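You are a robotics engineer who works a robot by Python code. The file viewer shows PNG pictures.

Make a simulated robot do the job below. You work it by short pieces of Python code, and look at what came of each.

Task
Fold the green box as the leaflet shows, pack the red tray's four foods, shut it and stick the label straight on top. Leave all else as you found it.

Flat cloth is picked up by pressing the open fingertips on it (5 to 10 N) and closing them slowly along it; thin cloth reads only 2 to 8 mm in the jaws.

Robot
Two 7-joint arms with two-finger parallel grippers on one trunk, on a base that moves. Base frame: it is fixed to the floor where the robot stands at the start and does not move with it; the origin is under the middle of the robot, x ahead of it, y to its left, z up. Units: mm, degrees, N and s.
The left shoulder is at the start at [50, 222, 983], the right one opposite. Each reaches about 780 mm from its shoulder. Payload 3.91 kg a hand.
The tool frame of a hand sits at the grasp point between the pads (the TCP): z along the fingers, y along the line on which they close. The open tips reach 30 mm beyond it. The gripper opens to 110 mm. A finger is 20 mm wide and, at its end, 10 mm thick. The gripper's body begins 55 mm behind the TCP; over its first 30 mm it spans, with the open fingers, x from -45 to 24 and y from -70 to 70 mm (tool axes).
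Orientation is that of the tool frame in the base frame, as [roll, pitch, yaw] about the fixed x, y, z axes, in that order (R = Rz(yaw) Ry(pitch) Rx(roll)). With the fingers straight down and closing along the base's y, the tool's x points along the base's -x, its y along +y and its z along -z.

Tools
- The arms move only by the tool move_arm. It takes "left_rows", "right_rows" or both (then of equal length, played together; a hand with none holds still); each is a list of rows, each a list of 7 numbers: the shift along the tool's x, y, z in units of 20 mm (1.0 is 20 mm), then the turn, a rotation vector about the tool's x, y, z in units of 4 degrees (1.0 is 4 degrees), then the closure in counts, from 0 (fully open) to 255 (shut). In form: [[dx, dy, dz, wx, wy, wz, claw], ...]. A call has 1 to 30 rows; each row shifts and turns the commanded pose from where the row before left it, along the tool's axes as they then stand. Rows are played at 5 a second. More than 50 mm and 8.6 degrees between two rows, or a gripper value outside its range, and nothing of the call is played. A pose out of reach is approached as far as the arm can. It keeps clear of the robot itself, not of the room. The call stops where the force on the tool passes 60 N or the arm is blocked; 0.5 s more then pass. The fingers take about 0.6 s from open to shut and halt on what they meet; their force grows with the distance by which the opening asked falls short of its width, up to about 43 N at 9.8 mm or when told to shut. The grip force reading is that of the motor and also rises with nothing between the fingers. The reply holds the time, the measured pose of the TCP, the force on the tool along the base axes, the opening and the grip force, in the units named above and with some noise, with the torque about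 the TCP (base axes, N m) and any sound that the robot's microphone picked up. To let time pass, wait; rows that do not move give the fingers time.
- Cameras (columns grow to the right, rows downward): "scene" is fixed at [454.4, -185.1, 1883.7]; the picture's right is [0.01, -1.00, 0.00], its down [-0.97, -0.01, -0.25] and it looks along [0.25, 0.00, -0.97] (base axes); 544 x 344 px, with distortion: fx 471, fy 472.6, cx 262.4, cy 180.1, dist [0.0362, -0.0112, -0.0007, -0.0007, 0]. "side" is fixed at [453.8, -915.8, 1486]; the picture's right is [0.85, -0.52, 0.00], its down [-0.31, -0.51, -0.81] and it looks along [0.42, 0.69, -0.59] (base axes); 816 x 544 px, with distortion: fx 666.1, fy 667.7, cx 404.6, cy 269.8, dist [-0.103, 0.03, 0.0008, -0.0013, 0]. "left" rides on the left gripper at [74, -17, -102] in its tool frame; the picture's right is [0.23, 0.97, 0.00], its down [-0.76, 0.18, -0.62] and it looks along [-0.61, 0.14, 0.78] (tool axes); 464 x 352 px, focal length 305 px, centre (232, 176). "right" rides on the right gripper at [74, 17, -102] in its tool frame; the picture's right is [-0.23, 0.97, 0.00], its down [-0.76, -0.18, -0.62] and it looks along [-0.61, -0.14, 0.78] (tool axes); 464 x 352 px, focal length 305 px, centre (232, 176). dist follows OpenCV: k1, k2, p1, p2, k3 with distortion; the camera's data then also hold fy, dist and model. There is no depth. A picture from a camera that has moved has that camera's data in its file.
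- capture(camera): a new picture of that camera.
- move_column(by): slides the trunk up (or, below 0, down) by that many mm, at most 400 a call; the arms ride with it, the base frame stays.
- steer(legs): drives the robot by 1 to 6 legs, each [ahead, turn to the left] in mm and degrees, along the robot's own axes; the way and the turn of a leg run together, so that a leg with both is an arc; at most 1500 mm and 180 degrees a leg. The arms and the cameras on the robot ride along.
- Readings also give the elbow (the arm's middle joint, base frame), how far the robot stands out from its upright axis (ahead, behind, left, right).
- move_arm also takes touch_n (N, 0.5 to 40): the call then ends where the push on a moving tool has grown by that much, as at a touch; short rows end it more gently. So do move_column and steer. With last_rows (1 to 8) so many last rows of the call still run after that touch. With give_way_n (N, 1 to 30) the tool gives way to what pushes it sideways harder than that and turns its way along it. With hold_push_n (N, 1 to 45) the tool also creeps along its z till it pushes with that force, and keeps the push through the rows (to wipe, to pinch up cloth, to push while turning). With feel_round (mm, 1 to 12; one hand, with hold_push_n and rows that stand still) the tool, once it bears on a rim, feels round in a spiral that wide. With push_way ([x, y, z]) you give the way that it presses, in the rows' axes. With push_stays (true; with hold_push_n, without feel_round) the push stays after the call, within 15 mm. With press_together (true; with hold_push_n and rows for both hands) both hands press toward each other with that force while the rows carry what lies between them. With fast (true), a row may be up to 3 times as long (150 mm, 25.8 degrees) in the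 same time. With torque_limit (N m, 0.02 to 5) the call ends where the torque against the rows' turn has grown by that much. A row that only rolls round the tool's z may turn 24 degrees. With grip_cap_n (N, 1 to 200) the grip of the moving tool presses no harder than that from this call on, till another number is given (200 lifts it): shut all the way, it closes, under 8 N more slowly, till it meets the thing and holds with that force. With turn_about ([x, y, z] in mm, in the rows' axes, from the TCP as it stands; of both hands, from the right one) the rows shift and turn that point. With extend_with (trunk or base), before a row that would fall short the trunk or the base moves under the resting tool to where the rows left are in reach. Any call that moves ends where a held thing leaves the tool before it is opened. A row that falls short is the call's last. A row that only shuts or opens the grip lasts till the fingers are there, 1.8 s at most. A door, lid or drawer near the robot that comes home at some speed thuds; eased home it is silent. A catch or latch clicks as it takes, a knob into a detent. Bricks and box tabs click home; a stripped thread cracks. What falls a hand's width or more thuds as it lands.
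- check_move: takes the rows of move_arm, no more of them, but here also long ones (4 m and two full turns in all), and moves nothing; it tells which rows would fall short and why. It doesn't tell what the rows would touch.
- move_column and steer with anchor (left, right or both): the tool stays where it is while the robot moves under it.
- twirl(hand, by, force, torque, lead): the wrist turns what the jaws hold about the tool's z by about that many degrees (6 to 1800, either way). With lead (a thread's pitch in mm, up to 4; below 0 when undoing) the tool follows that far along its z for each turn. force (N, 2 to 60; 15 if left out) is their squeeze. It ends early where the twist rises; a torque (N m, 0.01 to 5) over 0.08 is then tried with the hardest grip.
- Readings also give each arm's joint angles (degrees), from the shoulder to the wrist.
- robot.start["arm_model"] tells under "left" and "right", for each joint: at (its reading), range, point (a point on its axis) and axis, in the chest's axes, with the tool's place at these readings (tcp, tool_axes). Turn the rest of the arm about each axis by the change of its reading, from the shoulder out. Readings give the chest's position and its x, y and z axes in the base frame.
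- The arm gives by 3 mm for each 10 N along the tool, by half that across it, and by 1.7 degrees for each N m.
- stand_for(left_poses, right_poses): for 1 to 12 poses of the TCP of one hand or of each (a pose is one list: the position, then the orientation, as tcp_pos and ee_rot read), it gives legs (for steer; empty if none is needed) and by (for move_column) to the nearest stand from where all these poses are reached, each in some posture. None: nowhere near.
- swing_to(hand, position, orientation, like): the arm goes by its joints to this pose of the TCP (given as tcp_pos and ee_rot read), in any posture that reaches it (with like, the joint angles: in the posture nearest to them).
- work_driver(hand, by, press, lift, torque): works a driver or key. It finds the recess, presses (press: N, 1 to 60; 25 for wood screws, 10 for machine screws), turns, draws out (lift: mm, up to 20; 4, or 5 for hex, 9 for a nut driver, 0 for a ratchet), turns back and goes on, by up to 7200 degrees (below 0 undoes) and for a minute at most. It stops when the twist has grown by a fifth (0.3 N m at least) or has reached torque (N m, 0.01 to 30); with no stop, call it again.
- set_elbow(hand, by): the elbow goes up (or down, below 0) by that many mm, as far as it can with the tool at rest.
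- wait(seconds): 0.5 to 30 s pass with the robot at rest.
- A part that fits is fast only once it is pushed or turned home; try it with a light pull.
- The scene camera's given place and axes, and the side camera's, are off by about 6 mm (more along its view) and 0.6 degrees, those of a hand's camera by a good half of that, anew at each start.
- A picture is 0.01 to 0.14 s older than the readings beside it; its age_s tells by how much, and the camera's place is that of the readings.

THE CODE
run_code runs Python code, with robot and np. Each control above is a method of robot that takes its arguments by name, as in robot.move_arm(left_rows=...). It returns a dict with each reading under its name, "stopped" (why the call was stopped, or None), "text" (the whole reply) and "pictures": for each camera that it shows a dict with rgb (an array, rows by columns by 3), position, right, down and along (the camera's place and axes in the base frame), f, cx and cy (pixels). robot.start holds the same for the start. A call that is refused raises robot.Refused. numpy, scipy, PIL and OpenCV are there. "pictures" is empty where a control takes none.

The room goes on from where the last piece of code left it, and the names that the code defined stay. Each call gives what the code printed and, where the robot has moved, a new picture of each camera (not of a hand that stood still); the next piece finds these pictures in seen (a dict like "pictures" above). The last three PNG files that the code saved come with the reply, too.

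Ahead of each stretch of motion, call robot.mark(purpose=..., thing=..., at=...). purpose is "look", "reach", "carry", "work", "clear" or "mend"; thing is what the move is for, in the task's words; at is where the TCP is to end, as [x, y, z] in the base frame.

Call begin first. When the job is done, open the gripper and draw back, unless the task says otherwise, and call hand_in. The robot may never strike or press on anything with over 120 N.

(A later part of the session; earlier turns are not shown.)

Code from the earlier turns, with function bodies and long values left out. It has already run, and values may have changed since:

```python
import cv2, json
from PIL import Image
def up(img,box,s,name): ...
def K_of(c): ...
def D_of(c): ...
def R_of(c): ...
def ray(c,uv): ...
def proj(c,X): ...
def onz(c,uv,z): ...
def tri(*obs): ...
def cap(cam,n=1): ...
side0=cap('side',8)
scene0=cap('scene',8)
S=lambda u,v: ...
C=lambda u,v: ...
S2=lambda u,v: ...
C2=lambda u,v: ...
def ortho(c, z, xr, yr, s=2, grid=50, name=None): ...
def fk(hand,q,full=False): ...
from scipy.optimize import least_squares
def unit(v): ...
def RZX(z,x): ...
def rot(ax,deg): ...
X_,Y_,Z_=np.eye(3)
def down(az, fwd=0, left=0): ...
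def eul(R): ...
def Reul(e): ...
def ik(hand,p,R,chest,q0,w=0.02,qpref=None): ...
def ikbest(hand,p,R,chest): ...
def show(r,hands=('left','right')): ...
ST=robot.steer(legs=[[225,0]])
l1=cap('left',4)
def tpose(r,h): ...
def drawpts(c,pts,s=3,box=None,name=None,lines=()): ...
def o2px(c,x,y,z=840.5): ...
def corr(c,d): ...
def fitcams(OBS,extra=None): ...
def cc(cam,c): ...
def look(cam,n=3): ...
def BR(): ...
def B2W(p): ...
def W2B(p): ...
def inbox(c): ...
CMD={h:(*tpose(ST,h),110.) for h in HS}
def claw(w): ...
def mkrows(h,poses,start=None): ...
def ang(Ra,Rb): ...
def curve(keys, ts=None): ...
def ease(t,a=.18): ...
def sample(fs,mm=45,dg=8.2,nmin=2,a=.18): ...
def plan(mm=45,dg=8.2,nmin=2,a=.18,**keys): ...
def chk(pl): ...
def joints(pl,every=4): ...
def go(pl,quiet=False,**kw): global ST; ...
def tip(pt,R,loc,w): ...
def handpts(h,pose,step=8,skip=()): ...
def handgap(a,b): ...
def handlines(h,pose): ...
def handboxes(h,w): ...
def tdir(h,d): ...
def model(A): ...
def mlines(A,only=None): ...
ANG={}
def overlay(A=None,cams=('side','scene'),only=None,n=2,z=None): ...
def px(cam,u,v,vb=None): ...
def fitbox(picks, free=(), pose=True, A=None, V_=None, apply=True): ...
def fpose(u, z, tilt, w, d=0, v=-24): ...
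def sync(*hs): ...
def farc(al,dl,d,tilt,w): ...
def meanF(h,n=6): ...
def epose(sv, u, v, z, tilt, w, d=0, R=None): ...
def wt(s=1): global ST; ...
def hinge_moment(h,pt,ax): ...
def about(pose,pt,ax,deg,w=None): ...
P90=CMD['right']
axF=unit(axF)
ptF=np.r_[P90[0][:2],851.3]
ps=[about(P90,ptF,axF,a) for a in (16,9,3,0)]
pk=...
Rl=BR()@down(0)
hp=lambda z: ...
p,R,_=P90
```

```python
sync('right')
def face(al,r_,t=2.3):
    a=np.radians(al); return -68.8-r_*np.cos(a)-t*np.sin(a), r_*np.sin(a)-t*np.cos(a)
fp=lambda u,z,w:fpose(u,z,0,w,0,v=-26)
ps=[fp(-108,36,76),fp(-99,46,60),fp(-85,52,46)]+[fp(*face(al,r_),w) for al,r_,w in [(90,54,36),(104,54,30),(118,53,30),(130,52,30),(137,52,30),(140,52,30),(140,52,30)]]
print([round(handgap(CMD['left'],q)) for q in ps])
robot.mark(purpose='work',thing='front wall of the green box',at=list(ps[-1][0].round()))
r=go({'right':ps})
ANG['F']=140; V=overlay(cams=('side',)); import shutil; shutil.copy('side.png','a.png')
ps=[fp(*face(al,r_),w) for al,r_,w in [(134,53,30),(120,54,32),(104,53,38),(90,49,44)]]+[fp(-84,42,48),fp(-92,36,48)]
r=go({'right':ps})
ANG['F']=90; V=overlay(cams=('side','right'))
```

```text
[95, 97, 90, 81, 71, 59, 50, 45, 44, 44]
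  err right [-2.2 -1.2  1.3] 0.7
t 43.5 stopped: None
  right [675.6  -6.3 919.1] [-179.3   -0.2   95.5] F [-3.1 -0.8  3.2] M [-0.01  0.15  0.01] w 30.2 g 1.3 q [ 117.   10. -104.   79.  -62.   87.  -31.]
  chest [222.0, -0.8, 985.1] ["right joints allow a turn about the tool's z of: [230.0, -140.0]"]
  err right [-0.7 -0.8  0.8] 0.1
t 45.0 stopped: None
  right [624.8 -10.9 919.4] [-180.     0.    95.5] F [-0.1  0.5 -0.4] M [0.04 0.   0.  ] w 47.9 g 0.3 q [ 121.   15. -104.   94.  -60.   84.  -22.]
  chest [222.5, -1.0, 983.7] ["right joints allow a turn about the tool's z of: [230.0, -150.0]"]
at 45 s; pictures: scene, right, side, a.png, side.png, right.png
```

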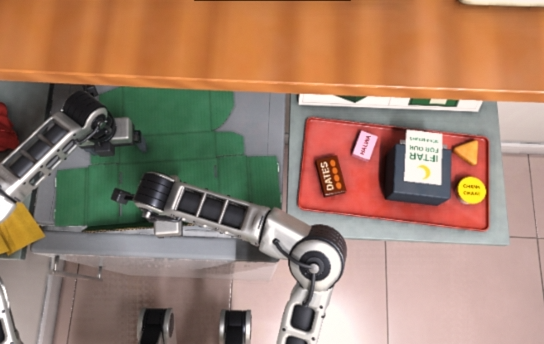

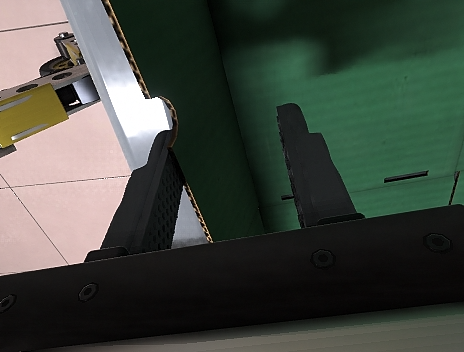

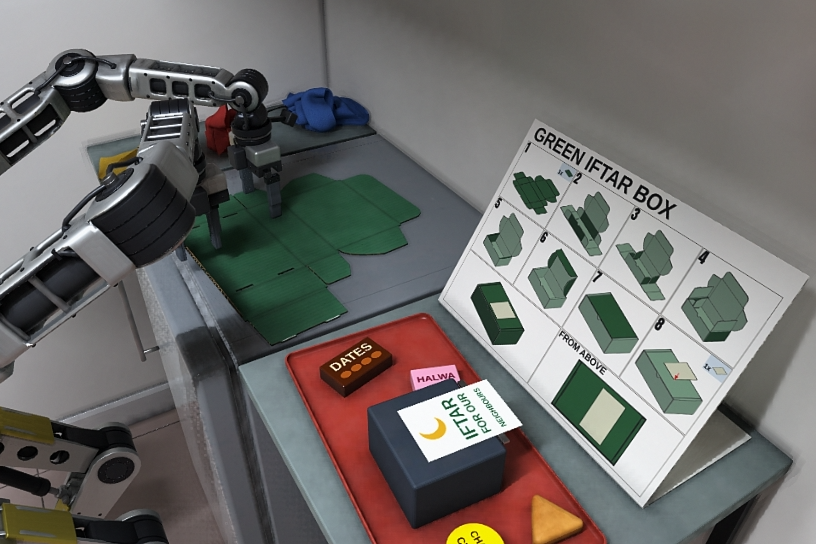

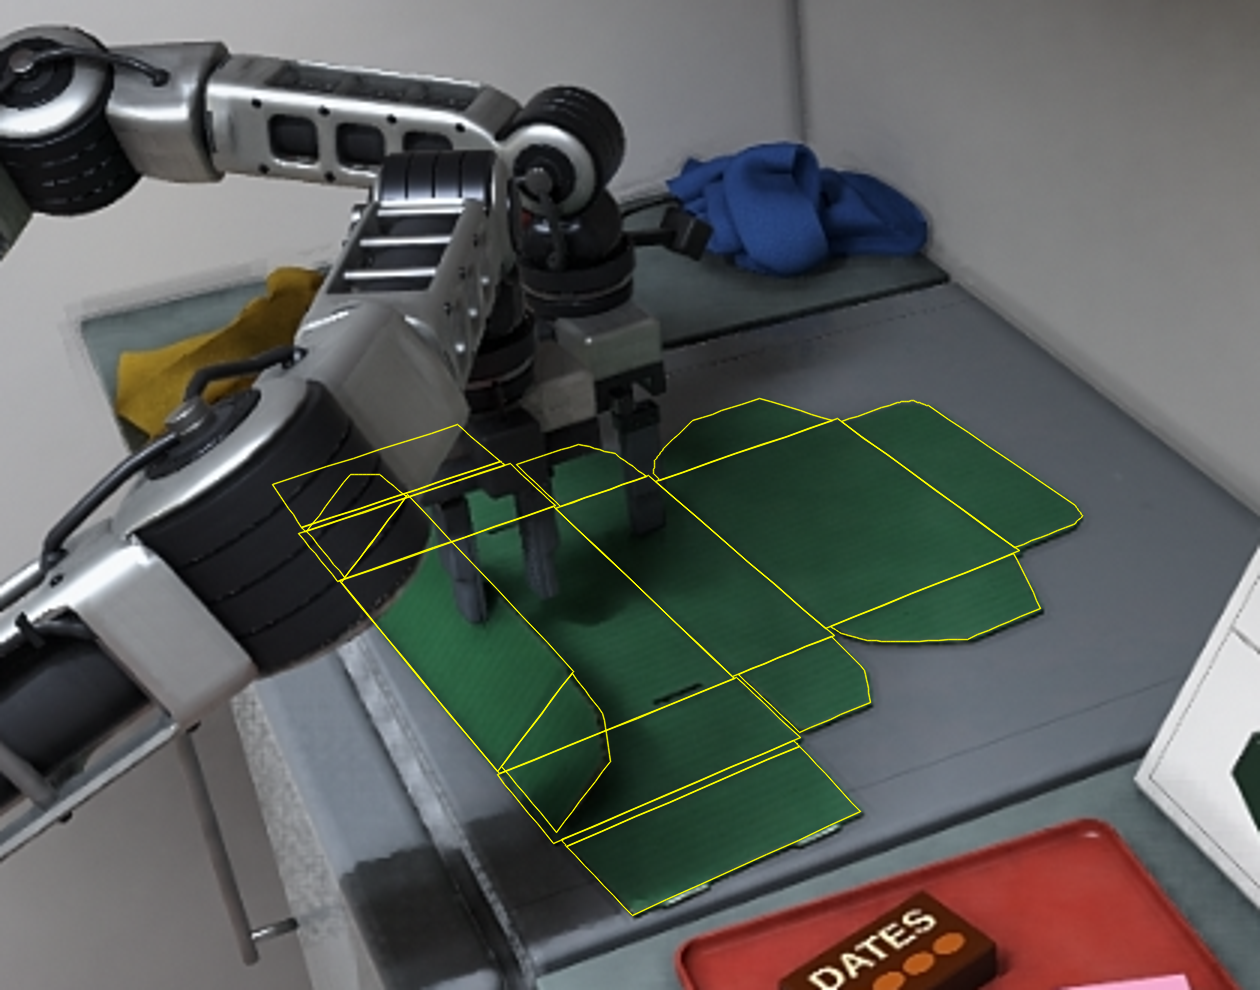

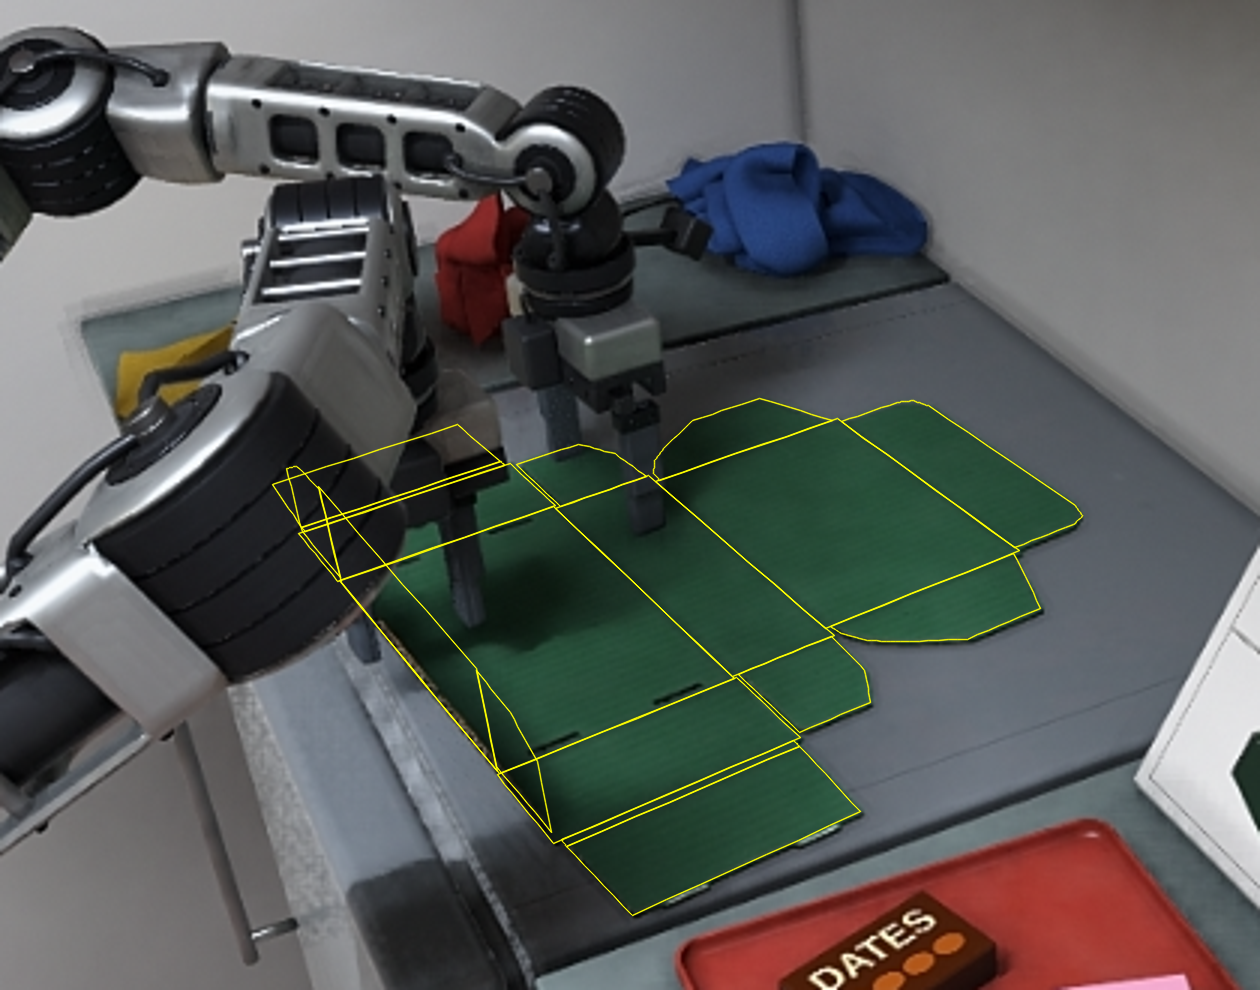

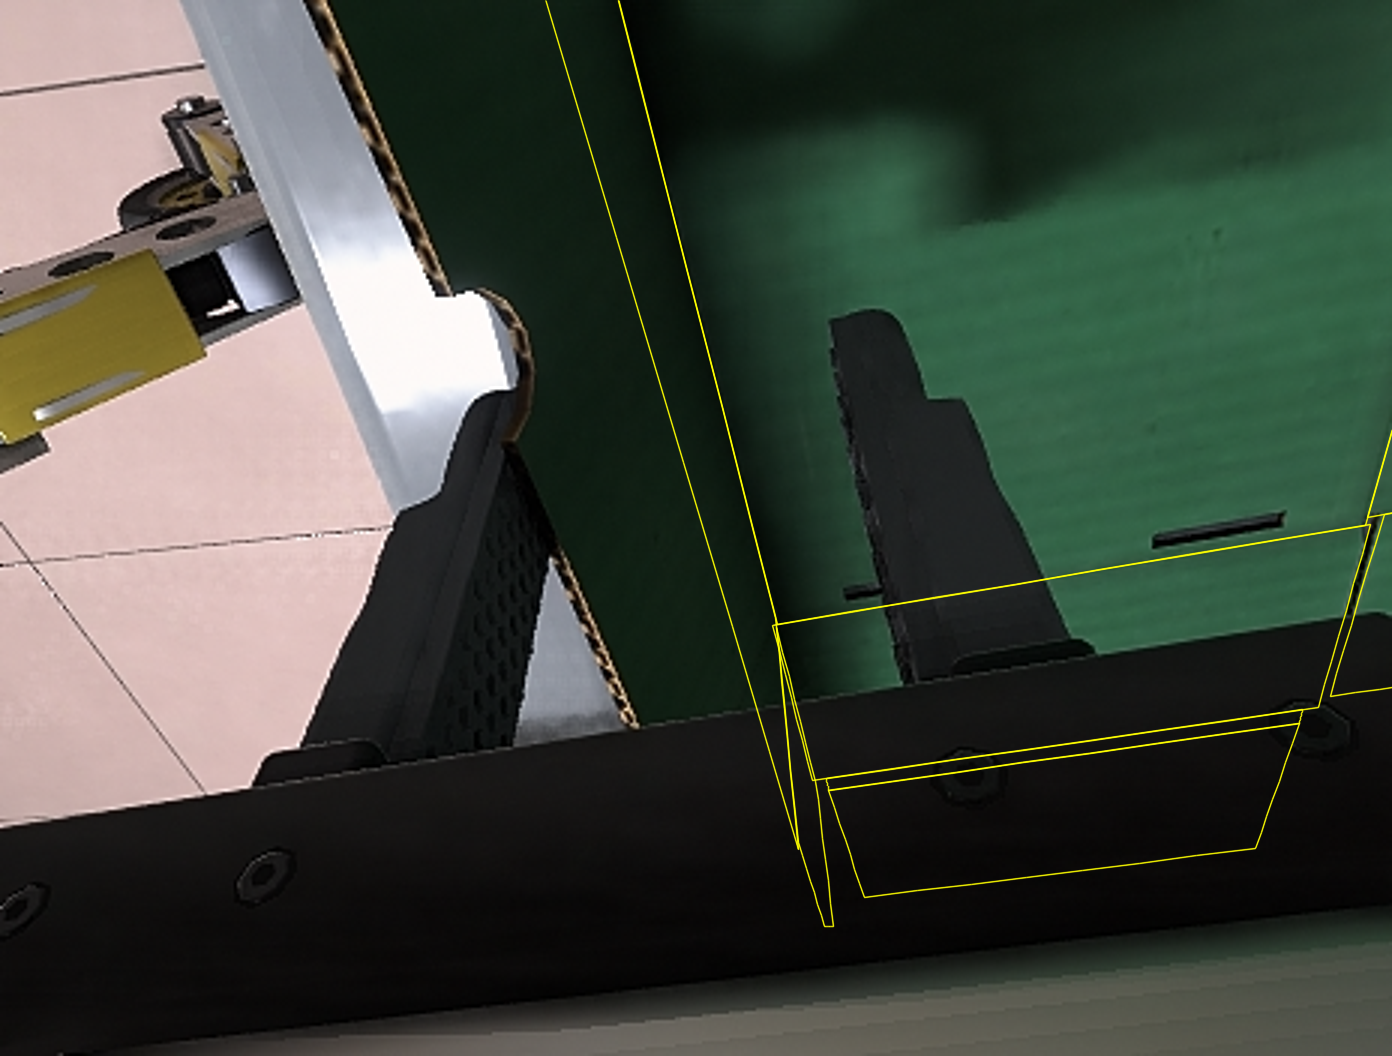

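```python
def fitedge(cam,pn,seg,uvs,free,A=None,apply=True):
    # pixels lying on a panel's edge (two points in the panel's frame)
    A=dict(ANG if A is None else A); c=V[cam]
    def f(x):
        A2=dict(A); A2.update(zip(free,x)); model(A2); R,t=model.FR[pn]
        a,b=[B2W(R@np.r_[q,0]+t) for q in seg]; n=unit(np.cross(a-c['position'],b-c['position']))
        return [n@ray(c,px(cam,*uv))*np.linalg.norm((a+b)/2-c['position']) for uv in uvs]
    s=least_squares(f,[A.get(k,0.) for k in free]); print(dict(zip(free,s.x.round(1))),s.fun.round(1))
    if apply: ANG.update(zip(free,s.x))
fitedge('right','F',[(-64.6,-100),(-64.6,100)],[(333,15),(452,292),(638,722)],['F'])
ps=[fp(-84,46,42)]+[fp(*face(al,r_),w) for al,r_,w in [(90,53,36),(108,54,30),(126,53,30),(141,52,30),(152,52,30),(158,52,30),(158,52,30)]]
robot.mark(purpose='work',thing='front wall of the green box',at=list(ps[-1][0].round()))
r=go({'right':ps}); print(ST['right_wrist_force']); wt(1); print(ST['right_wrist_force']); wt(1); print(ST['right_wrist_force'])
p,R=tpose(ST,'right'); print(W2B(p+R@[0,-15,30]))
ANG['F']=157; V=overlay(cams=('side',)); shutil.copy('side.png','a.png')
ps=[fp(*face(al,r_),w) for al,r_,w in [(151,52,30),(137,53,30),(120,54,32),(104,53,38),(90,49,44)]]+[fp(-84,42,48),fp(-92,36,48)]
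r=go({'right':ps})
ANG['F']=85; V=overlay(cams=('side','right'))
```

```text
{'F': np.float64(70.3)} [-0.1 -0.   0.2]
  err right [-3.3 -1.7 11.2] 1.2
t 46.7 stopped: None
  right [683.4  -5.9 915.4] [-178.8   -0.2   95.4] F [-12.1  -4.8  20.1] M [-0.16  0.69  0.04] w 31.4 g 6.5 q [ 116.   10. -105.   77.  -62.   88.  -33.]
  chest [221.0, -0.4, 984.3] ["right joints allow a turn about the tool's z of: [230.0, -140.0]"]
[-12.1, -4.8, 20.1]
[-6.8, -4.6, 14.8]
[-5.6, -2.7, 12.4]
[-24.07665408 -27.17732475  29.2394921 ]
  err right [0.8 0.7 0.5] 0.2
t 51.4 stopped: None
  right [626.3  -9.4 919.1] [-1.799e+02 -1.000e-01  9.550e+01] F [ 0.  -0.8 -0.4] M [0.03 0.01 0.  ] w 47.4 g 0.1 q [ 121.   15. -104.   94.  -60.   84.  -22.]
  chest [221.9, -0.1, 985.1] ["right joints allow a turn about the tool's z of: [230.0, -150.0]"]
at 51 s; pictures: scene, side, a.png, side.png, right.png
```

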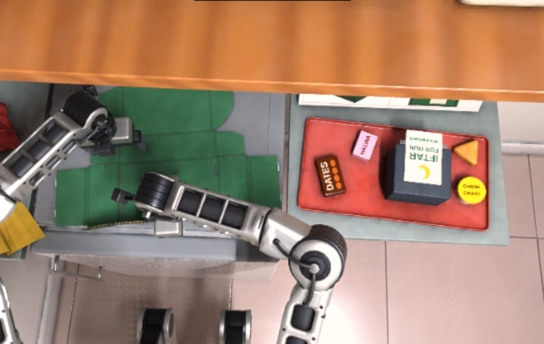

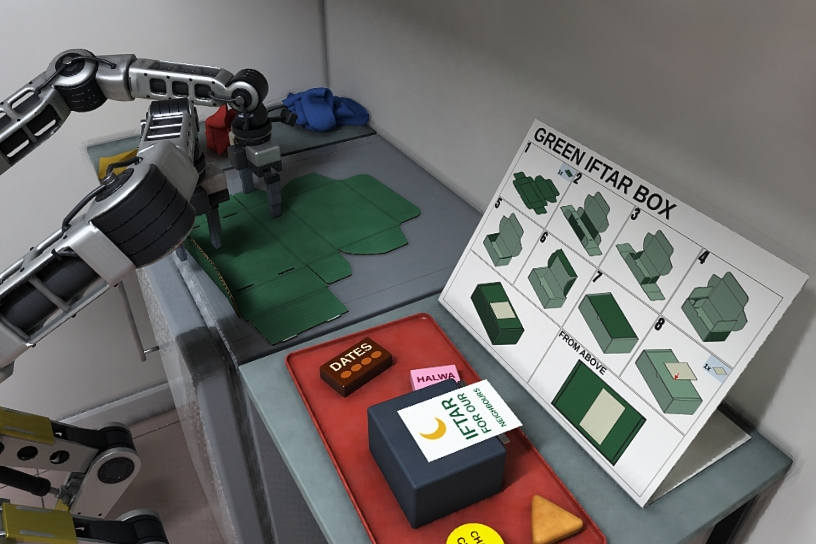

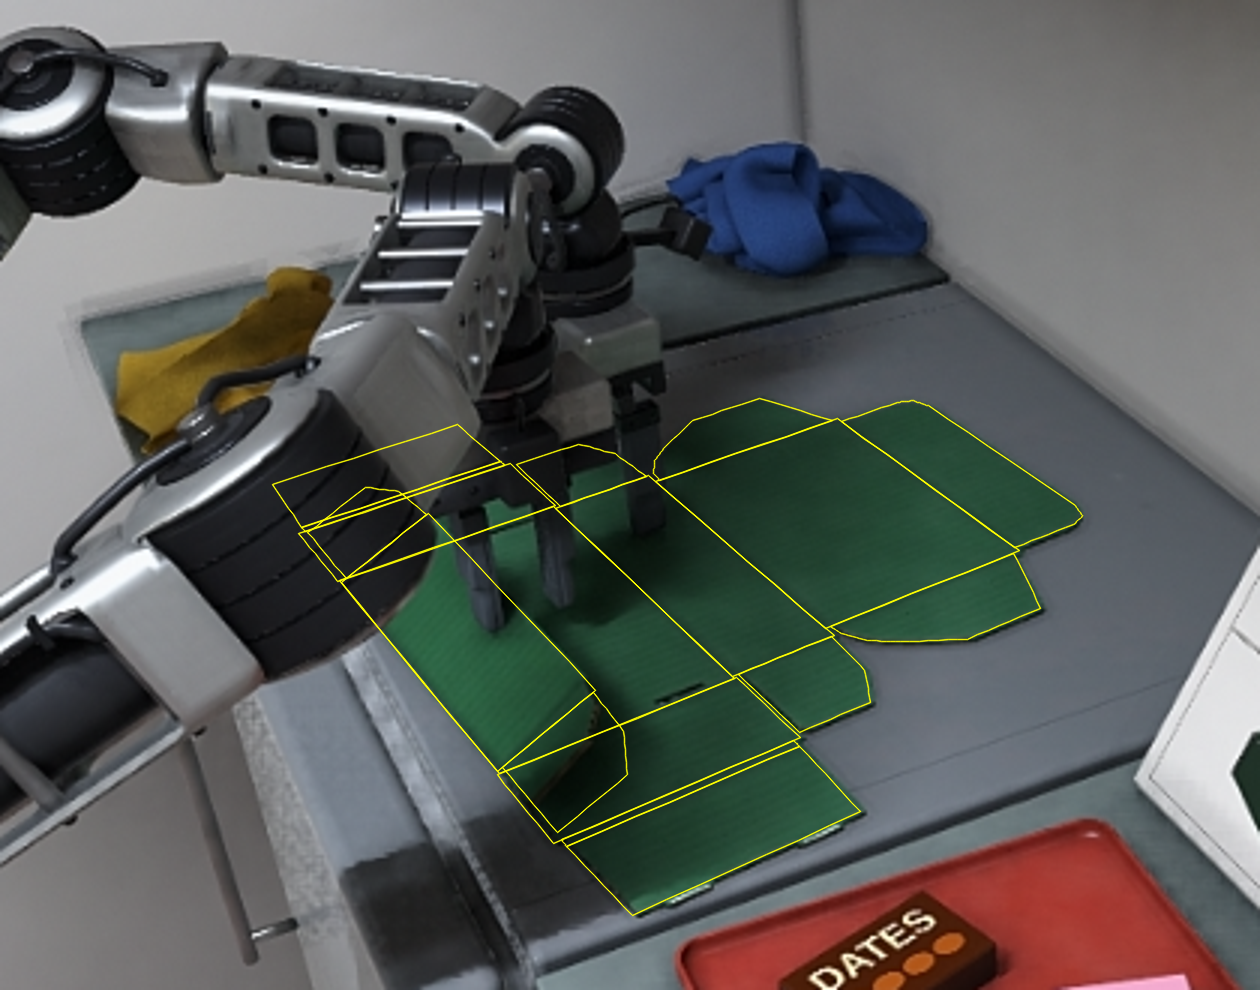

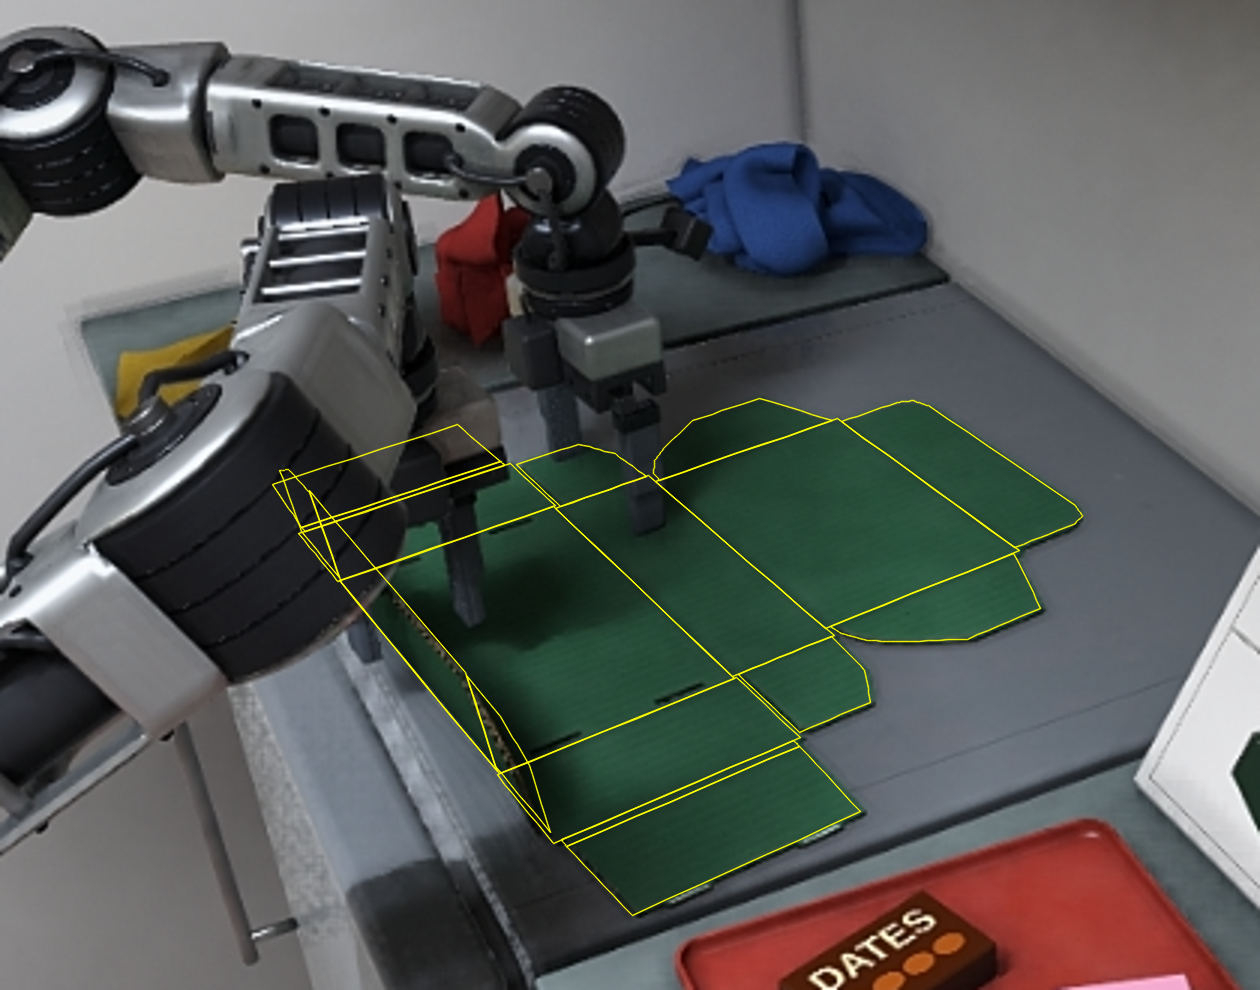

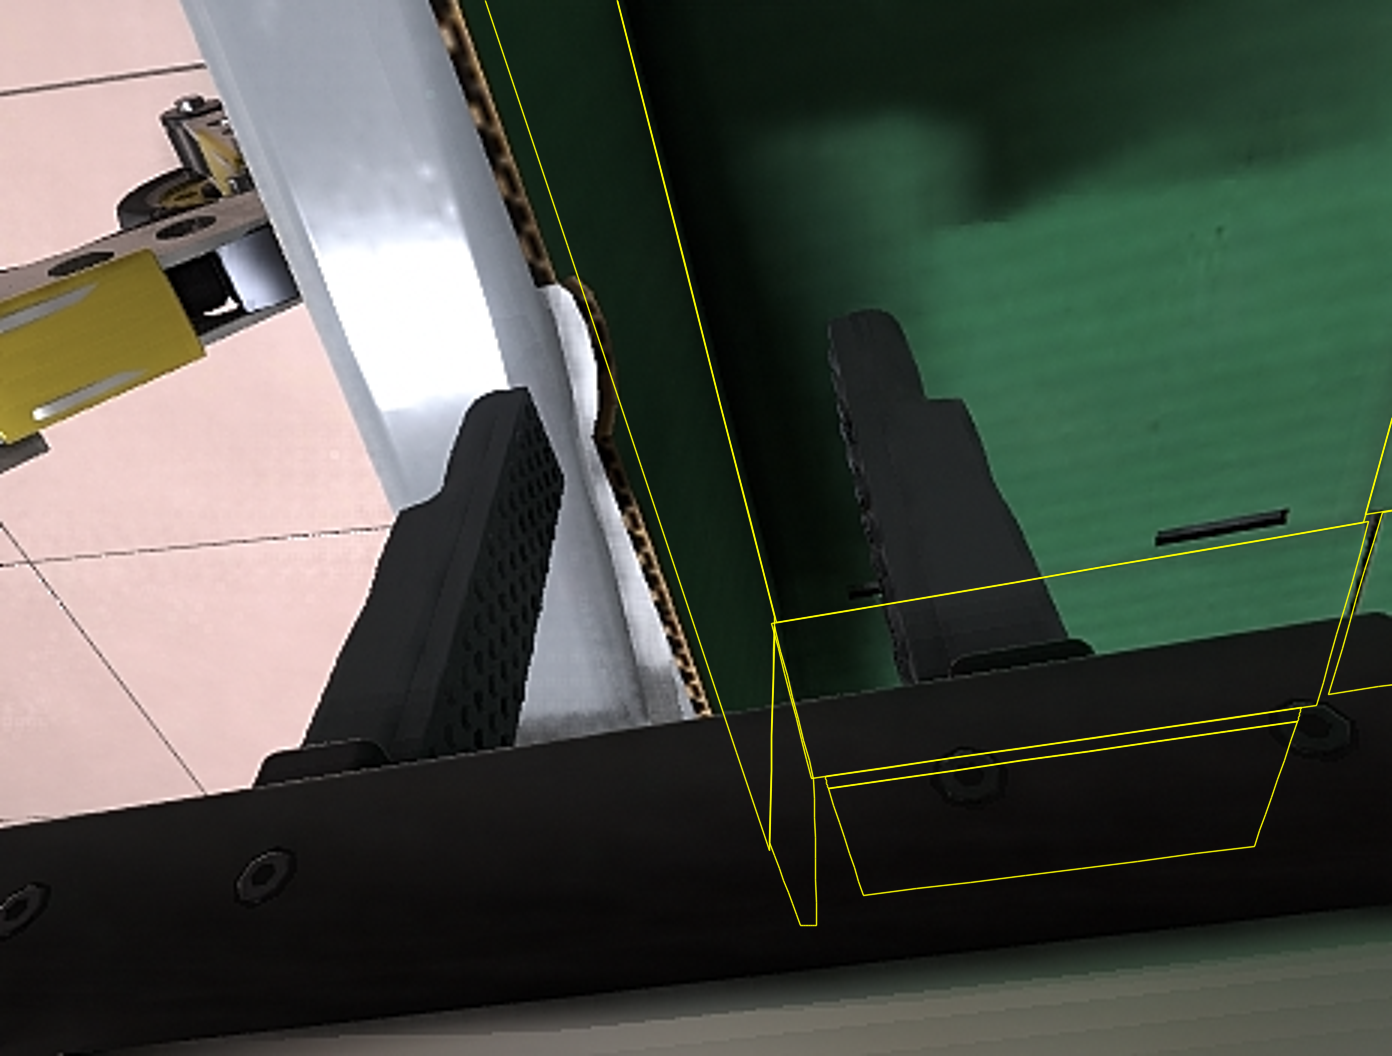

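```python
fitedge('right','F',[(-64.6,-100),(-64.6,100)],[(462,5),(556,282),(712,712)],['F'])
Image.open('a.png').crop((420,560,760,900)).resize((1020,1020),Image.BICUBIC).save('b.png')
V=overlay(cams=('side','scene'),n=4)
a=drawpts(V['side'],[],9,(190,230,300,350)); b=drawpts(V['scene'],[],9,(60,170,170,290))
Image.fromarray(np.hstack([a,b])).save('c.png')
print(ST['text'])
```

```text
{'F': np.float64(82.8)} [ 0.  -0.3  0.4]
time_s: 51.4
left_tcp_pos: [785.0, 138.1, 882.8]
left_ee_rot: [179.9, -0.2, 5.7]
left_wrist_force: [1.2, -0.4, 16.1]
left_moment: [0.08, 0.02, 0.17]
left_gripper_width: 100.9
left_finger_force: 0.0
left_joint angles: [114.0, 17.3, -119.2, 60.8, -59.4, 83.8, 41.5]
left_elbow: [542.1, 293.2, 1093.3]
right_tcp_pos: [626.3, -9.4, 919.1]
right_ee_rot: [-179.9, -0.1, 95.5]
right_wrist_force: [0.0, -0.8, -0.4]
right_moment: [0.03, 0.01, 0.0]
right_gripper_width: 47.4
right_finger_force: 0.1
right_joint angles: [120.9, 14.9, -104.0, 93.5, -60.3, 83.8, -22.3]
right_elbow: [528.0, -280.9, 1129.1]
right joints allow a turn about the tool's z of: [230.0, -150.0]
trunk travel left (down, up): [-226.0, 256.0]
robot x, y, heading: [224.7, 3.2, -0.0]
stands out: [659.0, 293.0, 368.0, 341.0]
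chest position: [221.9, -0.1, 985.1]
chest axes: [[1.0, 0.0, 0.0015], [0.0, 1.0, 0.0004], [-0.0015, -0.0004, 1.0]]
at 51 s; pictures: side.png, scene.png, c.png
```

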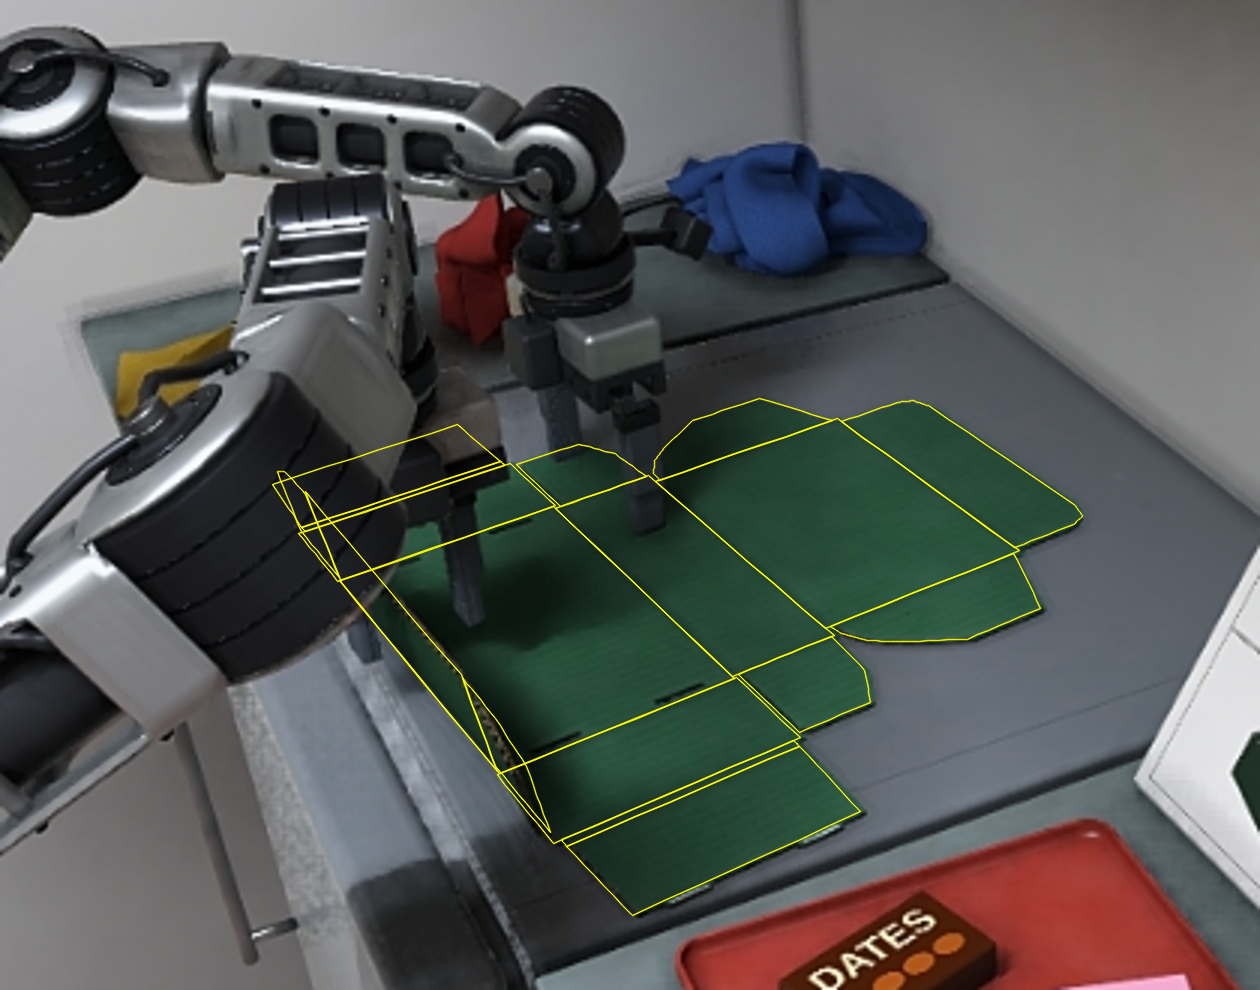

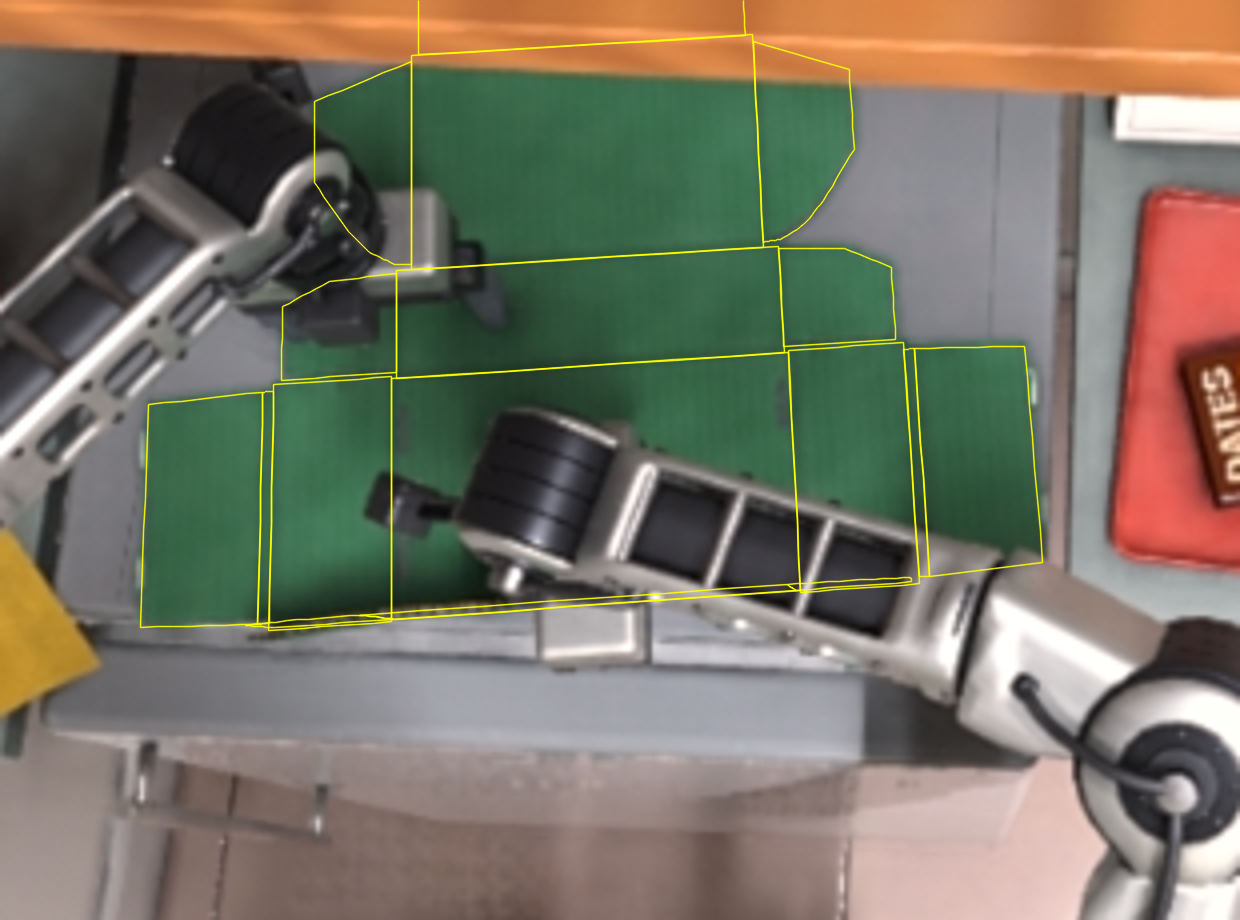

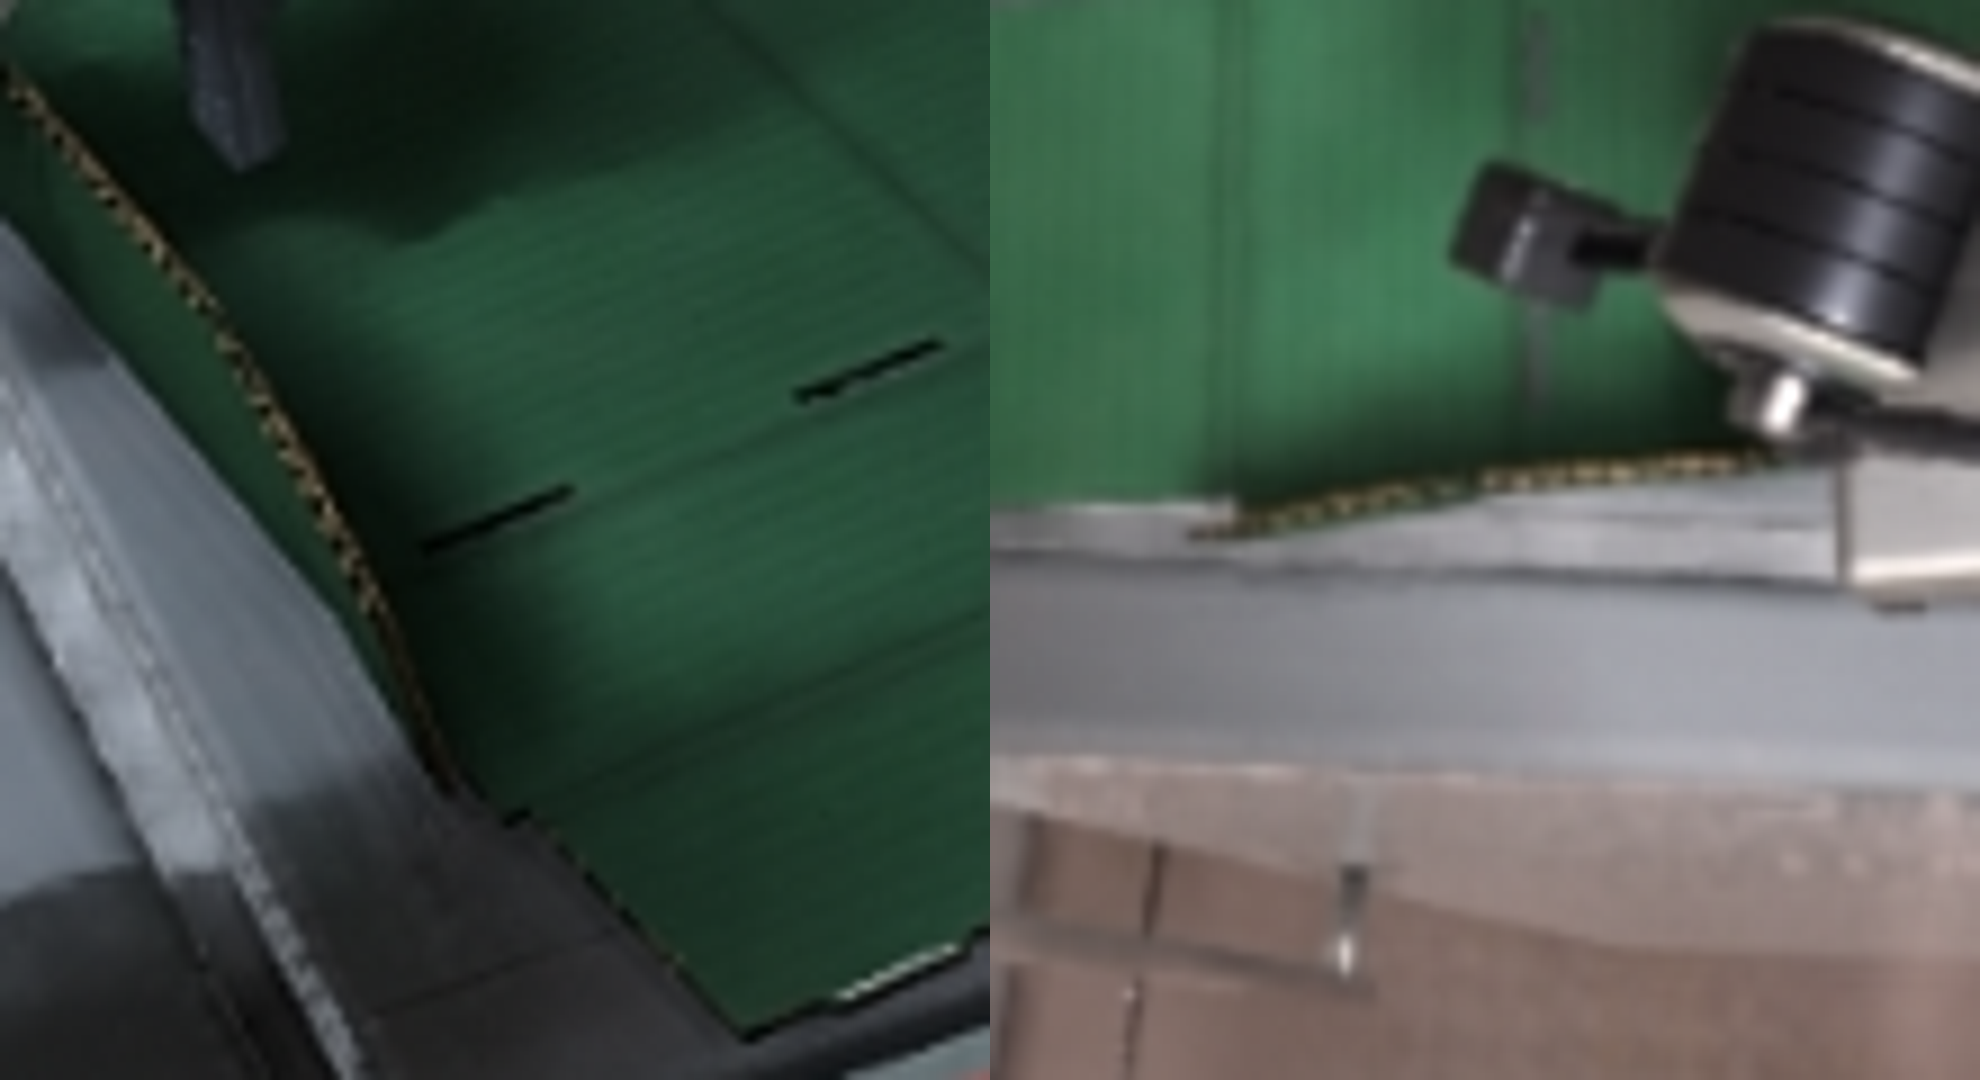

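View /workdir/runs/start0/b.png

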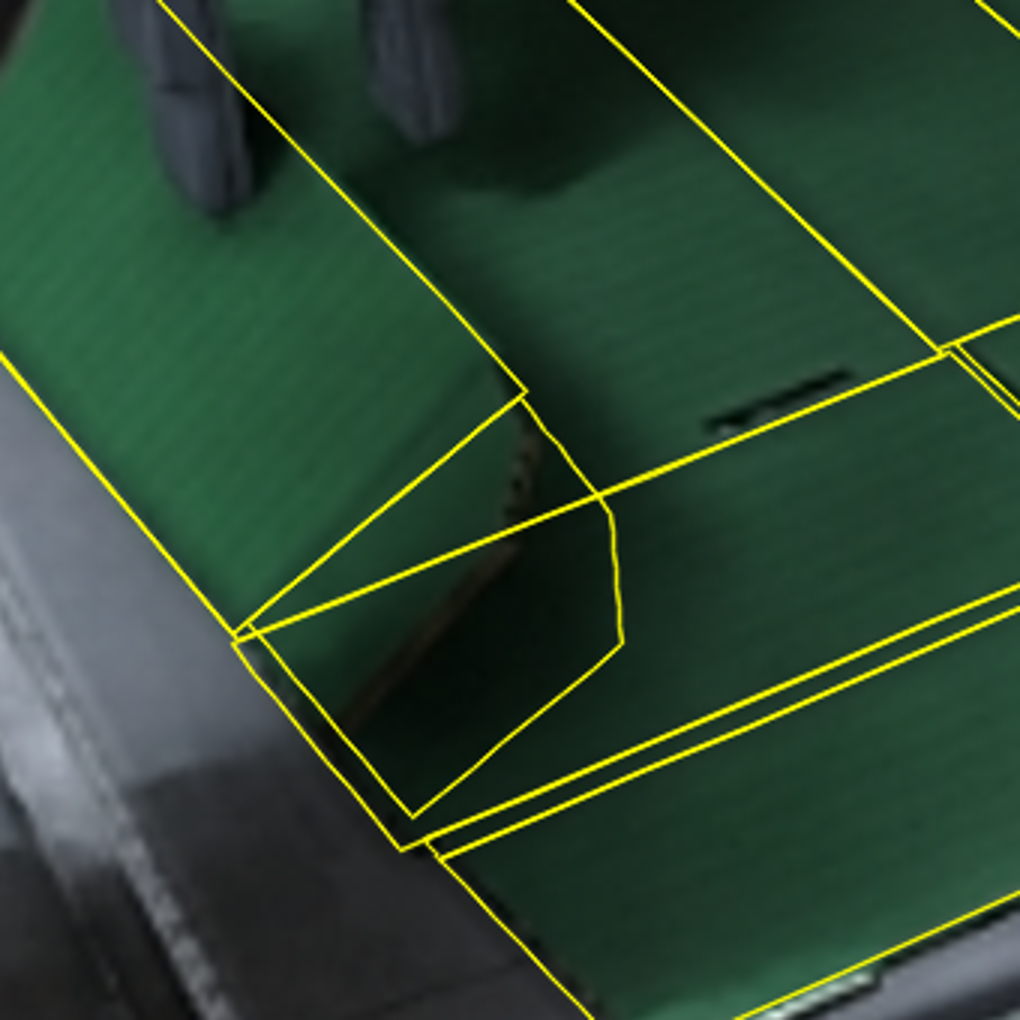

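```python
pk=[('side','base',ab,px('side',*uv)) for ab,uv in [((-63,-247.3),(636,912)),((63,-247.3),(864,811)),((36.5,-106.2),(678,692)),((241.4,-157),(1042,608))]]
pk+=[('right','base',(36.5,-106.2),px('right',1222,528)),('scene','base',(63,247.3),px('scene',148,403)),('scene','base',(-63,247.3),px('scene',142,626))]
V['right']=look('right',2); fitbox(pk); ANG['F']=81.5; ANG['eFL']=ANG['eFR']=-5
def panelpts(A,step=6,skip=()):
    out={}
    for k,v in model(A).items():
        if k in skip: continue
        R,t=model.FR[k]; q=((v-t)@R)[:,:2]
        G=np.stack(np.meshgrid(np.arange(q[:,0].min(),q[:,0].max(),step),np.arange(q[:,1].min(),q[:,1].max(),step)),-1).reshape(-1,2)
        G=np.array([g for g in G if cv2.pointPolygonTest(q.astype(np.float32),(float(g[0]),float(g[1])),False)>=0]).reshape(-1,2)
        E=np.vstack([np.linspace(a,b,max(2,int(np.linalg.norm(b-a)/step)+1)) for a,b in zip(q,np.roll(q,-1,0))])
        G=np.vstack([G,E]); out[k]=np.c_[G,np.full(len(G),-1.4)]@R.T+t
    return out
def clear(h,pose,A,skip=(),T=None,skiph=()):
    # smallest distance from the hand's boxes to each panel
    p,R,w=pose; res=[]
    for k,Q in panelpts(A,skip=skip).items():
        if T is not None: Q=T(Q)
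        L=(B2W(Q)-p)@R
        for n,xs,ys,zs in handboxes(h,w):
            if n in skiph: continue
            lo=np.array([xs[0],ys[0],zs[0]]); hi=np.array([xs[1],ys[1],zs[1]])
            d=np.maximum(lo-L,L-hi); dd=np.where((d<0).all(1),d.max(1),np.linalg.norm(np.maximum(d,0),axis=1))
            res.append((round(float(dd.min())-1.4,1),k,n))
    res.sort(); out=[]
    for r_ in res:
        if r_[1] not in [o[1] for o in out]: out.append(r_)
    return out[:3]
def low(h,pose): return min((round(float(v[:,2].min()-850),1),k) for k,v in handpts(h,pose).items())
def tiltT(tau):
    Q=rot(Y_,-tau); c=np.array([-68.8,0,-2.7]); return lambda P_:(P_-c)@Q.T+c
def earpinch(al,ph,psi=15,tau=0,w=0.,off=0.,a=34,b=21):
    model({'B':al,'eBL':ph}); R,t=model.FR['eBL']; s_,c_=np.sin(np.radians(psi)),np.cos(np.radians(psi))
    Rt=rot(Y_,-tau)@R@RZX([-s_,-c_,0],[c_,-s_,0]); pt=tiltT(tau)(R@np.array([a,b,-1.4+off])+t)
    return tip(B2W(pt),BR()@Rt,[0,0,30],w)
KEY=[(0,45,0),(15,42,0),(35,34,1),(60,22,4),(85,10,9),(105,2,14),(125,-4,18),(141,-8,21)]
q=np.array(ST['left_joint angles'],float)
for al,ph,tau in KEY:
    ps=earpinch(al,ph,15,tau); q,e=ik('left',ps[0],ps[1],ST['chest position'],q); pts=fk('left',q,True)[2]+ST['chest position']
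    print(al,ph,tau,ps[0].round(),'ik',round(e,1),q.round(),'wrist',pts[5].round(),'elb',pts[3].round(),low('left',ps),clear('left',ps,dict(ANG,B=al,eBL=ph),skip=('eBL',),T=tiltT(tau)))
a=ortho(cc('scene',scene0),870,(500,950),(260,520),2,grid=50); b=ortho(cc('left',l1),870,(500,950),(260,520),2,grid=50); c=ortho(cc('side',side0),870,(500,950),(260,520),2,grid=50)
Image.fromarray(np.hstack([a,b,c])).save('o1.png')
```

```text
pose [691.8  21.9   5.6] {} res mm [-0.2  1.1 -0.3 -0.4  0.2  0.8  0.2 -0.7  0.6  0.1  0.4  0.2 -0.7 -0.1]
0 45 0 [788. 178. 887.] ik 0.0 [  97.   30. -100.   42.  -35.   92.   12.] wrist [ 824.  312. 1017.] elb [ 538.  353. 1013.] (7.6, 'tip') [(18.1, 'B', 'tip'), (23.9, 'oL', 'tip'), (29.7, 'fL', 'tip')]
15 42 0 [778. 179. 895.] ik 0.0 [ 99.  42. -98.  64. -39.  76.   9.] wrist [ 780.  316. 1026.] elb [ 506.  405. 1018.] (16.0, 'tip') [(18.0, 'B', 'tip'), (24.0, 'oL', 'tip'), (29.6, 'fL', 'tip')]
35 34 1 [763. 182. 901.] ik 0.0 [ 95.  53. -92.  81. -42.  59.  -5.] wrist [ 728.  331. 1013.] elb [ 465.  449. 1002.] (22.3, 'tip') [(17.9, 'B', 'tip'), (23.6, 'oL', 'tip'), (29.5, 'fL', 'tip')]
60 22 4 [747. 185. 907.] ik 0.0 [ 84.  62. -82.  91. -37.  48. -37.] wrist [691. 350. 982.] elb [430. 474. 971.] (30.5, 'body') [(17.6, 'B', 'tip'), (23.5, 'iL', 'body'), (23.7, 'oL', 'tip')]
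85 10 9 [733. 186. 915.] ik 0.0 [ 72.  63. -71.  93. -31.  49. -76.] wrist [680. 362. 962.] elb [417. 480. 946.] (35.1, 'rear') [(14.6, 'iL', 'rear'), (17.3, 'B', 'tip'), (24.3, 'oL', 'tip')]
105 2 14 [720. 185. 922.] ik 0.0 [  67.   64.  -64.   95.  -30.   50. -101.] wrist [673. 365. 962.] elb [410. 482. 936.] (30.9, 'body') [(7.5, 'iL', 'rear'), (17.1, 'B', 'tip'), (21.4, 'oL', 'tip')]
125 -4 18 [707. 184. 924.] ik 0.0 [  63.   66.  -59.   99.  -33.   49. -124.] wrist [658. 363. 964.] elb [399. 487. 931.] (28.5, 'body') [(-0.9, 'iL', 'body'), (16.1, 'oL', 'tip'), (17.0, 'B', 'tip')]
141 -8 21 [698. 182. 923.] ik 0.0 [  58.   68.  -55.  103.  -35.   45. -141.] wrist [642. 360. 962.] elb [387. 491. 928.] (31.2, 'body') [(-3.7, 'iL', 'body'), (11.6, 'oL', 'tip'), (16.9, 'B', 'tip')]
at 51 s; pictures: o1.png
```

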